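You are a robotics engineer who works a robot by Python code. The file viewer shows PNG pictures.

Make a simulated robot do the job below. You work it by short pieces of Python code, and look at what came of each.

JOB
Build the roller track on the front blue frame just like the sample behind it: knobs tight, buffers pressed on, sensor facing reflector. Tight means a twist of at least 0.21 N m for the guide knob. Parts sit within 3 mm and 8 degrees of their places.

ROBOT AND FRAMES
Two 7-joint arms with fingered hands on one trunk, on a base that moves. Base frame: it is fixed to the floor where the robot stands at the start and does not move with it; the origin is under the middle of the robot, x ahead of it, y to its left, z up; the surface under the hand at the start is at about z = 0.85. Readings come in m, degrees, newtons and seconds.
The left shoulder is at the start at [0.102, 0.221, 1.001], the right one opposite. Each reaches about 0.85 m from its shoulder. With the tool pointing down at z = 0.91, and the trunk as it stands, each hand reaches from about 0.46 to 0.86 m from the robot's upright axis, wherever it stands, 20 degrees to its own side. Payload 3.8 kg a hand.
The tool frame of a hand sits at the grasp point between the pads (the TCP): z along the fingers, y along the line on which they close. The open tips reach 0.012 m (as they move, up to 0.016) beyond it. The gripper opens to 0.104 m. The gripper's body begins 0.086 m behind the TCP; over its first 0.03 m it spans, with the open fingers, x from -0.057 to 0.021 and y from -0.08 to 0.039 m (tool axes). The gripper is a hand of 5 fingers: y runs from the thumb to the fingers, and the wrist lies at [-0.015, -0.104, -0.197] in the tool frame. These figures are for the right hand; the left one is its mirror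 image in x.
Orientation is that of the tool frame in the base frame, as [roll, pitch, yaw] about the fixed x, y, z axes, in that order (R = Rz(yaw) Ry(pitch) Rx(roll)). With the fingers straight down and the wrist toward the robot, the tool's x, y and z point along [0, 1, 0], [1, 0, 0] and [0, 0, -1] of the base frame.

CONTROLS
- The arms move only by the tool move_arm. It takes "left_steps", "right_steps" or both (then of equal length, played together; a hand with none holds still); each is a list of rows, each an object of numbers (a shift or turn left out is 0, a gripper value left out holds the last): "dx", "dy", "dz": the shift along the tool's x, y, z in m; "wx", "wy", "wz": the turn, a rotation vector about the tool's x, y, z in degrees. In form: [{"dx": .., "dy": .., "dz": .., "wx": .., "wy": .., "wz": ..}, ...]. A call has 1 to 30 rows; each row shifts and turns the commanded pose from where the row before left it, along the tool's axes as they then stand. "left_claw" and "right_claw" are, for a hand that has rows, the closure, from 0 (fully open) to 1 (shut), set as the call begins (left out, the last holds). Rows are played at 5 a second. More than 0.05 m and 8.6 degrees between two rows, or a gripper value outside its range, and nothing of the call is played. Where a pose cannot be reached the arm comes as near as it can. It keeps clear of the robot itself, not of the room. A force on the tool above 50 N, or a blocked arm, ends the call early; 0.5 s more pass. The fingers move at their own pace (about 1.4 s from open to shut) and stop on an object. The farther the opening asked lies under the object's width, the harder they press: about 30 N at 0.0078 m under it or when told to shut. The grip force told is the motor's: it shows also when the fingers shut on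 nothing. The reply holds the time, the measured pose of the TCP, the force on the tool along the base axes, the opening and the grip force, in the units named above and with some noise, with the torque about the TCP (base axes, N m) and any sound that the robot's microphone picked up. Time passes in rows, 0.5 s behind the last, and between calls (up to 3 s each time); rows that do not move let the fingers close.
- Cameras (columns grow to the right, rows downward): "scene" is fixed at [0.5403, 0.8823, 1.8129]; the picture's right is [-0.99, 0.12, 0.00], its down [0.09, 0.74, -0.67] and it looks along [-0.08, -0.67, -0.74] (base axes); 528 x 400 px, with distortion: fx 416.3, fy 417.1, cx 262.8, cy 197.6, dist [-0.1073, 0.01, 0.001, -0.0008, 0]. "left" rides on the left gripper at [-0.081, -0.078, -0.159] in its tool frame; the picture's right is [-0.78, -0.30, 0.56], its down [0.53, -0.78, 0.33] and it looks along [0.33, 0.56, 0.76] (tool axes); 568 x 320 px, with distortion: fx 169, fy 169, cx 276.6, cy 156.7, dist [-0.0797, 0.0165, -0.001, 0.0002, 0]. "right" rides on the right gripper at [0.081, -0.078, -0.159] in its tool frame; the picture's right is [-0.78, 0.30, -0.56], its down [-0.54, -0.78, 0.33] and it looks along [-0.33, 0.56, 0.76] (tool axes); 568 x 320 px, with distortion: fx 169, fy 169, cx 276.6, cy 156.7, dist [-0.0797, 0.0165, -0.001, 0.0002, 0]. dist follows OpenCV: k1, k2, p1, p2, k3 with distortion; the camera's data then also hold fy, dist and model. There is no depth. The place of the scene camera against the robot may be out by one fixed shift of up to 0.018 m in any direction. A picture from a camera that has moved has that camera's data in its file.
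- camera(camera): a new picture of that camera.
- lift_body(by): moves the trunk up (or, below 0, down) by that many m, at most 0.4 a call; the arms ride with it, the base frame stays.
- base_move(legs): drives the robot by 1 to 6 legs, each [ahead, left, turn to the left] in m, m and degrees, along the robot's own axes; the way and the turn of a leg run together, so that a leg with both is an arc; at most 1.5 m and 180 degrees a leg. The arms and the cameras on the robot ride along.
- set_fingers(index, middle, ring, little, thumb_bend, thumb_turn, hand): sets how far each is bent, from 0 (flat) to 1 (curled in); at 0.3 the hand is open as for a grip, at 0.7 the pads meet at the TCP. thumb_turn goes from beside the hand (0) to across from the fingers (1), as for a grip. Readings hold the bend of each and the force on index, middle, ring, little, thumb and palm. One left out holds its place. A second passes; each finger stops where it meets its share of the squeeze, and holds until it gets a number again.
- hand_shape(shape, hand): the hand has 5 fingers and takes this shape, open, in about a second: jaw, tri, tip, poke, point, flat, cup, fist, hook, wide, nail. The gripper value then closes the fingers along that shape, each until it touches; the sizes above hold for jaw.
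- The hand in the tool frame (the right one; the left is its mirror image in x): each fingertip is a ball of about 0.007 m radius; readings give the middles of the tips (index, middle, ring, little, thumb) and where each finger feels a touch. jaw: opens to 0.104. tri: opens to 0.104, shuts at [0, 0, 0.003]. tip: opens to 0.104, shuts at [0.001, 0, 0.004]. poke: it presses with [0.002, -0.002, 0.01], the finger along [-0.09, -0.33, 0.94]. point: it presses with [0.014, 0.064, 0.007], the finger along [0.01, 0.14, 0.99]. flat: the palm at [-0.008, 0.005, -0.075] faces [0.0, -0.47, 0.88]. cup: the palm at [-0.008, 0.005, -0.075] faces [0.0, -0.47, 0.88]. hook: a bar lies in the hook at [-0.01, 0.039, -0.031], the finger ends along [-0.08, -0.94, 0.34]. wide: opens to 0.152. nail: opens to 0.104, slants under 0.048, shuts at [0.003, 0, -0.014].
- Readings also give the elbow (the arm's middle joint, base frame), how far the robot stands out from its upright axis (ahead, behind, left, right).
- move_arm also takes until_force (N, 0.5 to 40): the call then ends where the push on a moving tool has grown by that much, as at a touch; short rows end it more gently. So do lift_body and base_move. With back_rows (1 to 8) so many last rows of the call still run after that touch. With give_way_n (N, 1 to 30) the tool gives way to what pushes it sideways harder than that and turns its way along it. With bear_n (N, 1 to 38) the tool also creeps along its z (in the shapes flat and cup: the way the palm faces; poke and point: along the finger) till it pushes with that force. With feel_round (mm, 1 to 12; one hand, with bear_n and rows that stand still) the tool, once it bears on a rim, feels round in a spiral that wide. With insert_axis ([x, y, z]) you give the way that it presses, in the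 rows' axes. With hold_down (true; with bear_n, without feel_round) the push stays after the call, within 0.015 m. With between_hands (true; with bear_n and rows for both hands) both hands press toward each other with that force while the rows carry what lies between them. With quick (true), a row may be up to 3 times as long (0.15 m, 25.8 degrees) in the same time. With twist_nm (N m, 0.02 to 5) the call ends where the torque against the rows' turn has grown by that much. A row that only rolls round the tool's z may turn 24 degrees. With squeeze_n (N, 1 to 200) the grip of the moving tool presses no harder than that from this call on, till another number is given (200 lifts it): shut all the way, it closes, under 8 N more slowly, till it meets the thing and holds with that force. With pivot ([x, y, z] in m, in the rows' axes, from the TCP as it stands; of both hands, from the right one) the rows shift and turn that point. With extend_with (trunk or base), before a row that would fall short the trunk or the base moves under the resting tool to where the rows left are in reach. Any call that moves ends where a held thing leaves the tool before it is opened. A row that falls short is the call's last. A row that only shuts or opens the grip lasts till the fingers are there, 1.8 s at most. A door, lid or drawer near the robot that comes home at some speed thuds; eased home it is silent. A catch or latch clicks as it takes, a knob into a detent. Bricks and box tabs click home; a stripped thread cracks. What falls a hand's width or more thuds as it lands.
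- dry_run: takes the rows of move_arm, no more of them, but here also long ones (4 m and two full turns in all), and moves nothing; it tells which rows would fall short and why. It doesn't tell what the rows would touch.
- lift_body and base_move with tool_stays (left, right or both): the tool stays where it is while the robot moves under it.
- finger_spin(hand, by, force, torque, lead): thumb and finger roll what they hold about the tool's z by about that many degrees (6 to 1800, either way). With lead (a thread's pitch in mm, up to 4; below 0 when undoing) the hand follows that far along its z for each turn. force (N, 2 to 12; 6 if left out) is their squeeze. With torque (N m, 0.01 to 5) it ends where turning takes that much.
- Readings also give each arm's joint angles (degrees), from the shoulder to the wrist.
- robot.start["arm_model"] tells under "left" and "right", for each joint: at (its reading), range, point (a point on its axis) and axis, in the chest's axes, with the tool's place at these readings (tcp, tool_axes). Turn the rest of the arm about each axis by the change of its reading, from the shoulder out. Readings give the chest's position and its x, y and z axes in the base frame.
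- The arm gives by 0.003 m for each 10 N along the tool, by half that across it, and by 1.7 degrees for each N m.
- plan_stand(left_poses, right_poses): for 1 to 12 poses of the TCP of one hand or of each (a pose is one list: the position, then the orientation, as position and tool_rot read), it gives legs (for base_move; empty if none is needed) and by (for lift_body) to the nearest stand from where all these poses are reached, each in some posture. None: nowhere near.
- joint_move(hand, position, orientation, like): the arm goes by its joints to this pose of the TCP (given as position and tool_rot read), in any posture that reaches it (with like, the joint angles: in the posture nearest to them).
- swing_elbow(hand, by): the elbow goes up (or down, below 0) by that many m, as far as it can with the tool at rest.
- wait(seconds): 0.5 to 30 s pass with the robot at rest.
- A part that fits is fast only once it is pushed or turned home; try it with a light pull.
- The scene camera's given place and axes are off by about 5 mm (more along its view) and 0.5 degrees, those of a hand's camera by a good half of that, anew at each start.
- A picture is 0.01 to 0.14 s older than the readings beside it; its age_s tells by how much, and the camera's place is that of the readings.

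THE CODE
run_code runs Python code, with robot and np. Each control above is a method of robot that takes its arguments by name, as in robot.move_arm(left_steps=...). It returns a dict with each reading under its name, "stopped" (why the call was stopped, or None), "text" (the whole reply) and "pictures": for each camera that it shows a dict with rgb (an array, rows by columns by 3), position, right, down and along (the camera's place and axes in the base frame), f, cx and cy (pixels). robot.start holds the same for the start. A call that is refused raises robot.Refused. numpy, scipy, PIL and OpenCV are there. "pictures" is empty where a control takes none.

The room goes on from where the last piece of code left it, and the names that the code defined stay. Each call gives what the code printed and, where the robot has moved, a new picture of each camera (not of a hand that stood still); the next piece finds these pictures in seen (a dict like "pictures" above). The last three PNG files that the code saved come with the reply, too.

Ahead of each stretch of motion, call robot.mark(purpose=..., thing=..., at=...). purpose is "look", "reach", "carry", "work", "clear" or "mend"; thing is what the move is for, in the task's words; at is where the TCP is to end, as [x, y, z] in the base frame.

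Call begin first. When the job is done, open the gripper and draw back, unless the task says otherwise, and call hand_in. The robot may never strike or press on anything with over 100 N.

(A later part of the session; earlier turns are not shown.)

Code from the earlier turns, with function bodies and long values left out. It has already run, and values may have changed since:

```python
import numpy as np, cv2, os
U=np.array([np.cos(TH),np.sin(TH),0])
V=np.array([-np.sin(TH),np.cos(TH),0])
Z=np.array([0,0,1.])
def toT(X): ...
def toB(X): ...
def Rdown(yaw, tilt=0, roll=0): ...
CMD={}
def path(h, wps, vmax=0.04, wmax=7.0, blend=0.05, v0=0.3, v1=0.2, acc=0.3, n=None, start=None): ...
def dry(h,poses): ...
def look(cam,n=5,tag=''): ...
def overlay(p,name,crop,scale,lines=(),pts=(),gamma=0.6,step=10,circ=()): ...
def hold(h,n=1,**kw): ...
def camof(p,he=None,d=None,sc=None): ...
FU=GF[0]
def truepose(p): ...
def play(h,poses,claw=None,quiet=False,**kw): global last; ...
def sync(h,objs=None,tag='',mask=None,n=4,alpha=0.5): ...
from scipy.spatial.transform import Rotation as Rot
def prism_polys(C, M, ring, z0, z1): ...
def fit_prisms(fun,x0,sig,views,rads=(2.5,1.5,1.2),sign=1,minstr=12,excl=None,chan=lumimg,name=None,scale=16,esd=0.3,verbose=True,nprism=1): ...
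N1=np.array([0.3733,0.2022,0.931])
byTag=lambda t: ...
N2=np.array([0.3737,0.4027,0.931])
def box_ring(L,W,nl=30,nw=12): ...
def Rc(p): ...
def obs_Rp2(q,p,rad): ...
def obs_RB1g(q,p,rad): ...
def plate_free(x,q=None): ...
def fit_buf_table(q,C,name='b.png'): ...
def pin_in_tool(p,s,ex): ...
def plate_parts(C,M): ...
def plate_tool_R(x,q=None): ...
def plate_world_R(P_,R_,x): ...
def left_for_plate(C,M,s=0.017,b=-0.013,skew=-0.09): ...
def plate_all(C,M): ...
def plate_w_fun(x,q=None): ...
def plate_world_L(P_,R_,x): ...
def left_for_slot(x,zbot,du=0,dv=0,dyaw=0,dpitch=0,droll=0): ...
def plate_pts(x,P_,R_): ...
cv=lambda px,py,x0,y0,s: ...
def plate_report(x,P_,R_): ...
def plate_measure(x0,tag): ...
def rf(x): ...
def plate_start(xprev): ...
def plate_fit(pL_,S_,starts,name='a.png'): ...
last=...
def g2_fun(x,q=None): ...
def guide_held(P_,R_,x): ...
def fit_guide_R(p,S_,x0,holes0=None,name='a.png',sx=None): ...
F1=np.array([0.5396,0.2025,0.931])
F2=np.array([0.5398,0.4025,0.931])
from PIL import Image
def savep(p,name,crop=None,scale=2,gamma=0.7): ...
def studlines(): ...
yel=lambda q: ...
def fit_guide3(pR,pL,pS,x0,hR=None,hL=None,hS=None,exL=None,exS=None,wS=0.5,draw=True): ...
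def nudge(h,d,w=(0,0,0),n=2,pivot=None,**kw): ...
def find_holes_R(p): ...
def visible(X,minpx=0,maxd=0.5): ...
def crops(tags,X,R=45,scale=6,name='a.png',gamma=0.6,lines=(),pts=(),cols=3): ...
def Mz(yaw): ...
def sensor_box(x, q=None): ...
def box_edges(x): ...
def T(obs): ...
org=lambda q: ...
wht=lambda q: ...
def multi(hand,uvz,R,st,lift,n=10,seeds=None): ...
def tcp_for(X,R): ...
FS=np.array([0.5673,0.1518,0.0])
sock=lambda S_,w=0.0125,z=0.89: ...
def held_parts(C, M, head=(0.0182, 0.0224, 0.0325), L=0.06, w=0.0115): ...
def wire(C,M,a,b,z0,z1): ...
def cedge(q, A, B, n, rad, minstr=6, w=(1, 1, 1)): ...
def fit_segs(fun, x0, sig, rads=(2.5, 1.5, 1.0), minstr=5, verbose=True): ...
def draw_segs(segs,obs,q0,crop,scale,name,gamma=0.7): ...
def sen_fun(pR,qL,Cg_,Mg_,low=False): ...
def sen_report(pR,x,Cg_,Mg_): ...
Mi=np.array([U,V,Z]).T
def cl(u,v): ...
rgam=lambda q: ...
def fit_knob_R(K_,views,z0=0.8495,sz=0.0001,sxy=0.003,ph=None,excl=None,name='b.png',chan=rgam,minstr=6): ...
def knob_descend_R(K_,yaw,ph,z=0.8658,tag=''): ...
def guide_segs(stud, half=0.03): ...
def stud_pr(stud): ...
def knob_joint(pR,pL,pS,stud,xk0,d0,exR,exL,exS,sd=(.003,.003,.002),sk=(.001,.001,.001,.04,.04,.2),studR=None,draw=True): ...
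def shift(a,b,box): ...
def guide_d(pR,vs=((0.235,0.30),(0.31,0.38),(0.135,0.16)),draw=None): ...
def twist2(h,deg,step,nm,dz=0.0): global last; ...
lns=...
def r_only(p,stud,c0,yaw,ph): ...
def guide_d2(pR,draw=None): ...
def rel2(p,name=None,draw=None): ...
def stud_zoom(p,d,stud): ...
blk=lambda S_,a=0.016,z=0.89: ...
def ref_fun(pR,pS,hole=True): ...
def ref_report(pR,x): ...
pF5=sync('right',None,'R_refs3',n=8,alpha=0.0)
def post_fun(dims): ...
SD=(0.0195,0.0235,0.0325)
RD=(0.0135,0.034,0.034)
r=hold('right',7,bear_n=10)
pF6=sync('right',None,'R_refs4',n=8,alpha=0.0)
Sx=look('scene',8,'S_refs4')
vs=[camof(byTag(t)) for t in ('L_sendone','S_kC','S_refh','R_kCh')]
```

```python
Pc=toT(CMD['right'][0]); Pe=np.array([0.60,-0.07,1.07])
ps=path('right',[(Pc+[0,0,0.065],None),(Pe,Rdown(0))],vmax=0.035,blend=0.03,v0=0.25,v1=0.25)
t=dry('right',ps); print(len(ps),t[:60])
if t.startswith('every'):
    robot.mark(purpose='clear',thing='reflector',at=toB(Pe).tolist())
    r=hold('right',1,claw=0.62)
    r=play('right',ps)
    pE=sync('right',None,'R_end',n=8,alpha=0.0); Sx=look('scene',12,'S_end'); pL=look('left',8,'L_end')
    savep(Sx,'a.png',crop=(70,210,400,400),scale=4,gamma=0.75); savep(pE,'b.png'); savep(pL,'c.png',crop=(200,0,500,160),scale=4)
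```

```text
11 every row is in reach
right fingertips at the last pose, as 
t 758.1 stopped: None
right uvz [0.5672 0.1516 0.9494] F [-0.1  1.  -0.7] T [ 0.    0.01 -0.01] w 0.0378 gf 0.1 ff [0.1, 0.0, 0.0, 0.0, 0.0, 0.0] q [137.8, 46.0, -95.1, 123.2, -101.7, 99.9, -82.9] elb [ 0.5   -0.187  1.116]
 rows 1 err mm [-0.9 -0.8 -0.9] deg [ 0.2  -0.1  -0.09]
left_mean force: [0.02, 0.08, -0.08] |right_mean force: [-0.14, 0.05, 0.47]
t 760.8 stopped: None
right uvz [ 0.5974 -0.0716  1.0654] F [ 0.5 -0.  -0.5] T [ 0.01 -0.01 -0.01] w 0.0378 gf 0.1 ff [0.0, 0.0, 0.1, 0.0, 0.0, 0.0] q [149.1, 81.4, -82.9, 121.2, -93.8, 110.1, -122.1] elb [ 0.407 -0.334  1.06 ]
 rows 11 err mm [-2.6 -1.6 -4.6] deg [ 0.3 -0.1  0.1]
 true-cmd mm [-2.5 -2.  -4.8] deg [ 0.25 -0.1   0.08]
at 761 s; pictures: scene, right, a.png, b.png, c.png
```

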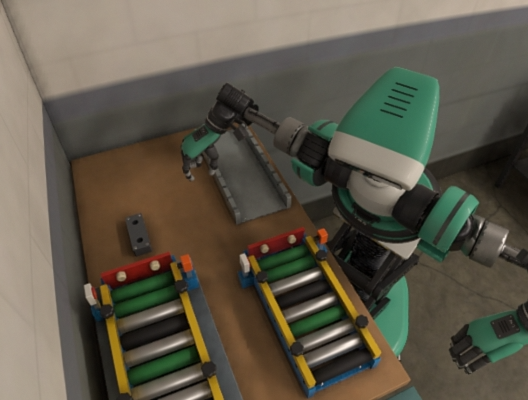

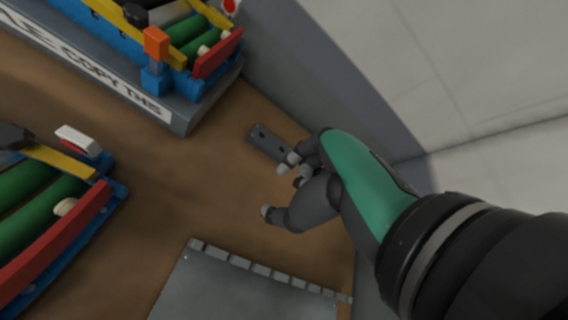

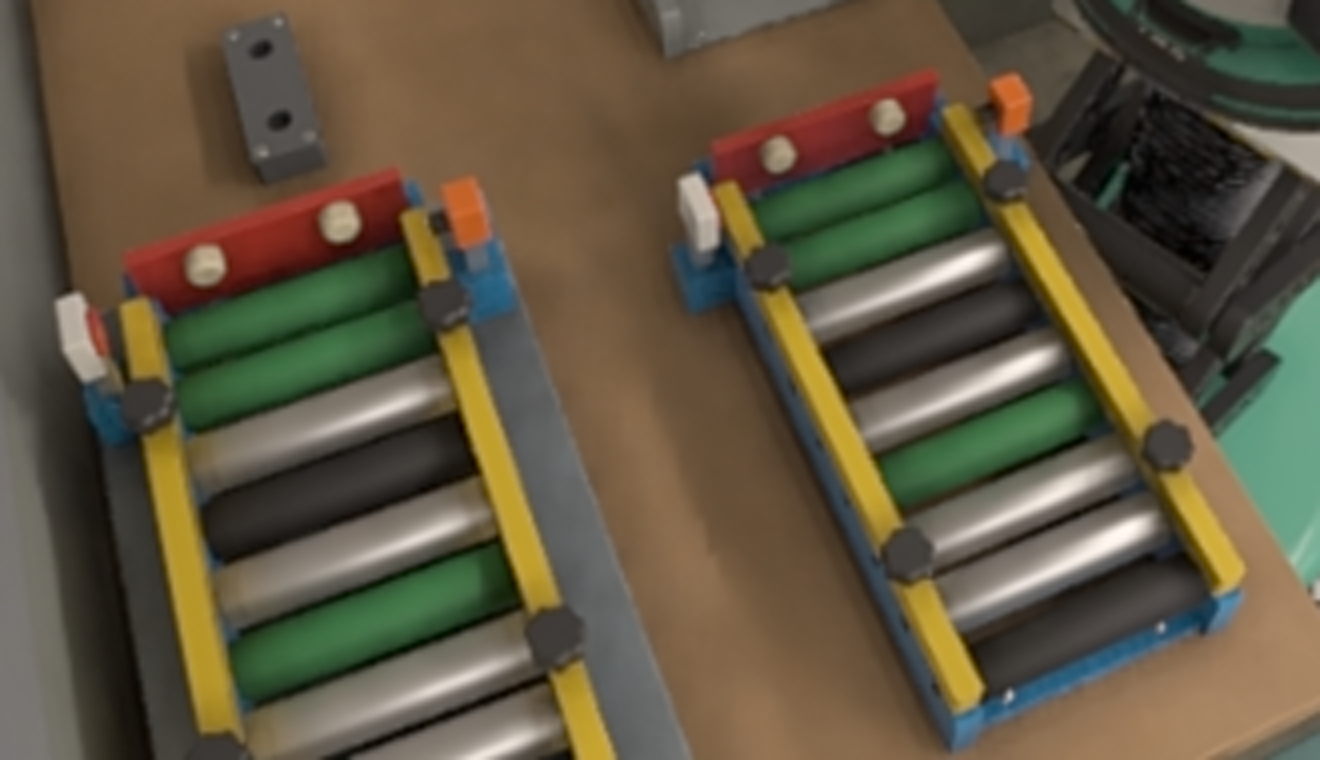

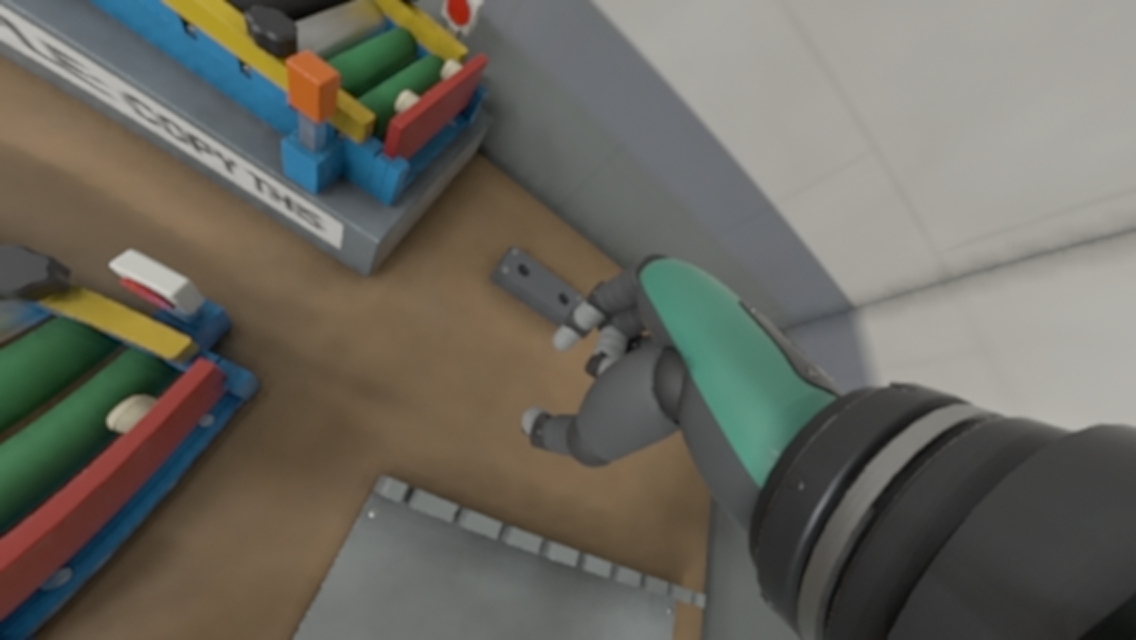

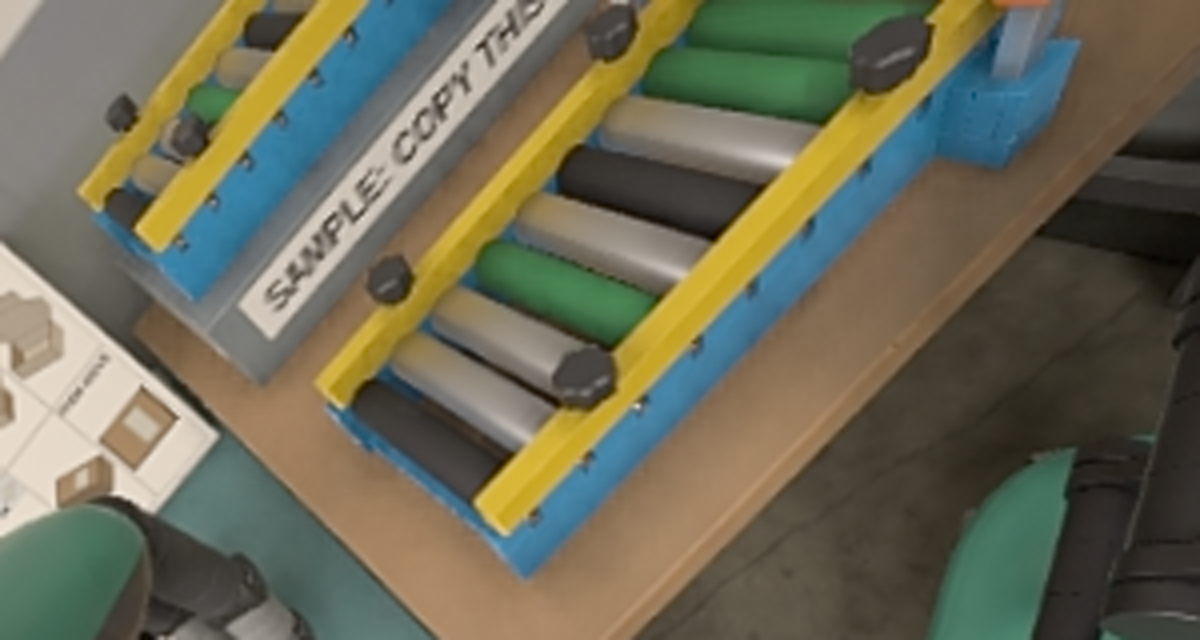

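```python
qS=camof(Sx); qE=camof(pE); qL=camof(pL)
xc=fit_prisms(post_fun(RD),[0.5673,0.1518,0.926,0,0,0],[.0004,.0004,.003,.02,.02,.04],[qE,qS],rads=(3,2,1.2),sign=-1,chan=wht,minstr=8,name='a.png',excl={0:[[(58,136),(88,150),(86,158),(56,146)]],1:[[(247,254),(253,254),(253,270),(248,270)]]})
print('reflector lean/yaw deg',np.degrees(xc[3:]).round(1),'head bottom',xc[2].round(4))
xa=fit_prisms(post_fun(SD),[0.3472,0.152,0.926,0,0,0],[.0003,.0003,.003,.02,.02,.02],[qS,camof(byTag('L_kCdone'))],rads=(2,1.5,1.2),sign=-1,chan=org,minstr=10)
print('sensor lean/yaw deg',np.degrees(xa[3:]).round(1),'head bottom',xa[2].round(4))
for nm,N_ in (('A',N1),('B',N2),('C',F1),('D',F2)):
    print(nm,fit_knob_R(N_[:2],[qL,qS],z0=0.9225,sz=0.003,sxy=0.002,name=None)[0].round(4))
lns=[]
for du,dz in ((0,0),(0.36,0.08)):
    for gu in (FU-0.083,FU+0.083): lns+=wire(toB([gu+du,0.3025,0.9104+dz]),Mi,0.0148,0.354,-0.0112,0.0112)[1:2]
    lns+=wire(toB([0.3472+du,0.152,0.9424+dz]),Mi,0.0195,0.0235,-0.0162,0.0162)[1:2]+wire(toB([0.5673+du,0.152,0.943+dz]),Mi,0.0135,0.034,-0.017,0.017)[1:2]
    lns+=[[[FU-0.085+du,0.103,0.934+dz],[FU+0.085+du,0.103,0.934+dz]]]
overlay(qS,'b.png',(75,220,395,400),5,lines=lns,gamma=0.75,step=40);
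```

```text
n 57 rms px 0.28 x [ 0.5672  0.1517  0.926  -0.0021 -0.0078  0.0009] sd [0.0004 0.0004 0.0003 0.0074 0.0063 0.0158] grow 0.02
reflector lean/yaw deg [-0.1 -0.4  0.1] head bottom 0.926
 n 67 rms px 0.32 x [ 0.3472  0.1521  0.9264 -0.0124 -0.0102  0.0011] sd [0.0003 0.0003 0.0005 0.011  0.0061 0.0159] grow -0.18
sensor lean/yaw deg [-0.7 -0.6  0.1] head bottom 0.9264
 n 97 rms px 0.3 x [0.0008 0.     0.9233 0.0776] sd [0.0002 0.0003 0.0003 0.037 ] grow -0.04
A [0.3741 0.2022 0.9233]
 n 115 rms px 0.23 x [ 0.0006 -0.0003  0.9229  0.622 ] sd [0.0002 0.0002 0.0003 0.0327] grow -0.18
B [0.3743 0.4024 0.9229]
Traceback (most recent call last):
  File "code264", line 7, in <module>
    print(nm,fit_knob_R(N_[:2],[qL,qS],z0=0.9225,sz=0.003,sxy=0.002,name=None)[0].round(4))
             ~~~~~~~~~~^^^^^^^^^^^^^^^^^^^^^^^^^^^^^^^^^^^^^^^^^^^^^^^^^^^^^^^
  File "code217", line 10, in fit_knob_R
    c=-np.corrcoef(m.ravel(),chan(q)[box[1]:box[3],box[0]:box[2]].ravel())[0,1]
       ~~~~~~~~~~~^^^^^^^^^^^^^^^^^^^^^^^^^^^^^^^^^^^^^^^^^^^^^^^^^^^^^^^^
ValueError: all the input array dimensions except for the concatenation axis must match exactly, but along dimension 1, the array at index 0 has size 441 and the array at index 1 has size 0
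at 761 s; pictures: a.png
```

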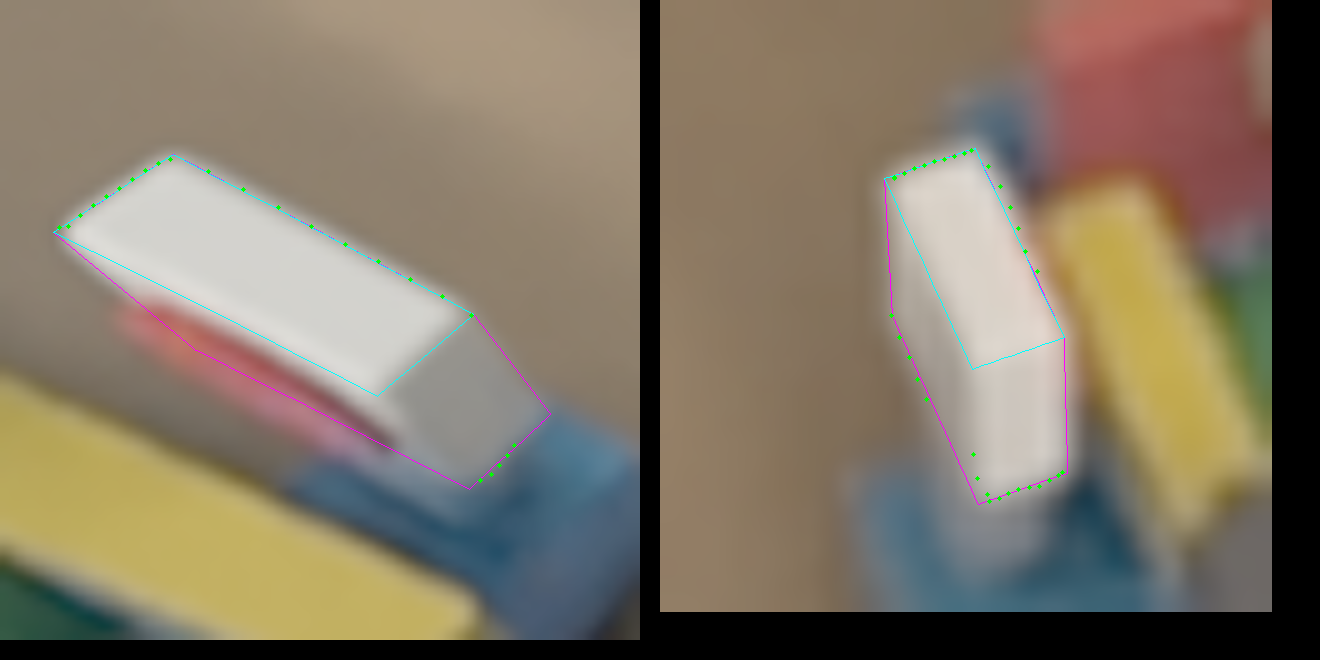

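```python
print('C',fit_knob_R(F1[:2],[qS,camof(byTag('L_kCdone'))],z0=0.9225,sz=0.003,sxy=0.002,name=None)[0].round(4))
print('D',fit_knob_R(F2[:2],[qL,qS],z0=0.9225,sz=0.003,sxy=0.002,name=None)[0].round(4))
lns=[]
for du,dz in ((0,0),(0.36,0.08)):
    for gu in (FU-0.083,FU+0.083): lns+=wire(toB([gu+du,0.3025,0.9104+dz]),Mi,0.0148,0.354,-0.0112,0.0112)[1:2]
    lns+=wire(toB([0.3472+du,0.152,0.9424+dz]),Mi,0.0195,0.0235,-0.0162,0.0162)[1:2]+wire(toB([0.5673+du,0.152,0.943+dz]),Mi,0.0135,0.034,-0.017,0.017)[1:2]
    lns+=[[[FU-0.085+du,0.103,0.934+dz],[FU+0.085+du,0.103,0.934+dz]]]
overlay(qS,'b.png',(75,220,395,400),5,lines=lns,gamma=0.75,step=40);
print(last['right_grip_width'],last['left_grip_width'])
```

```text
n 91 rms px 0.22 x [-0.     -0.0003  0.9229  0.4819] sd [0.0004 0.0003 0.0004 0.0424] grow -0.05
C [0.5396 0.2022 0.9229]
 n 114 rms px 0.29 x [ 0.0007 -0.0008  0.9228  0.2929] sd [0.0002 0.0002 0.0003 0.0385] grow -0.08
D [0.5405 0.4017 0.9228]
0.0378 0.0271
at 761 s; pictures: b.png
```

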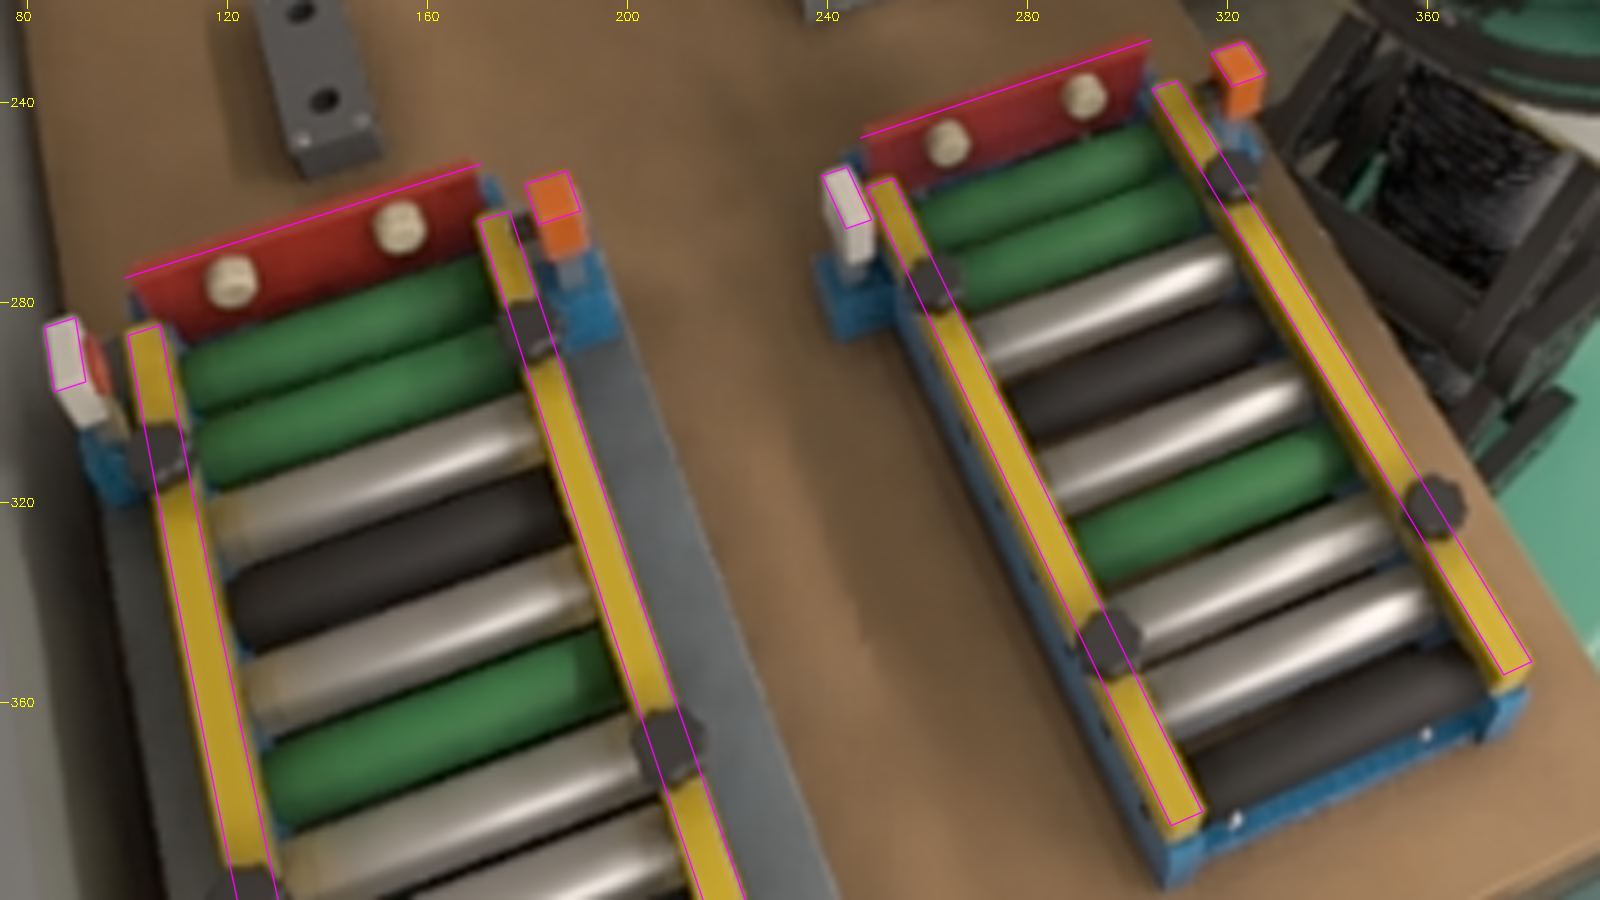

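Request:
hand_in()

```text
Handed in.
```

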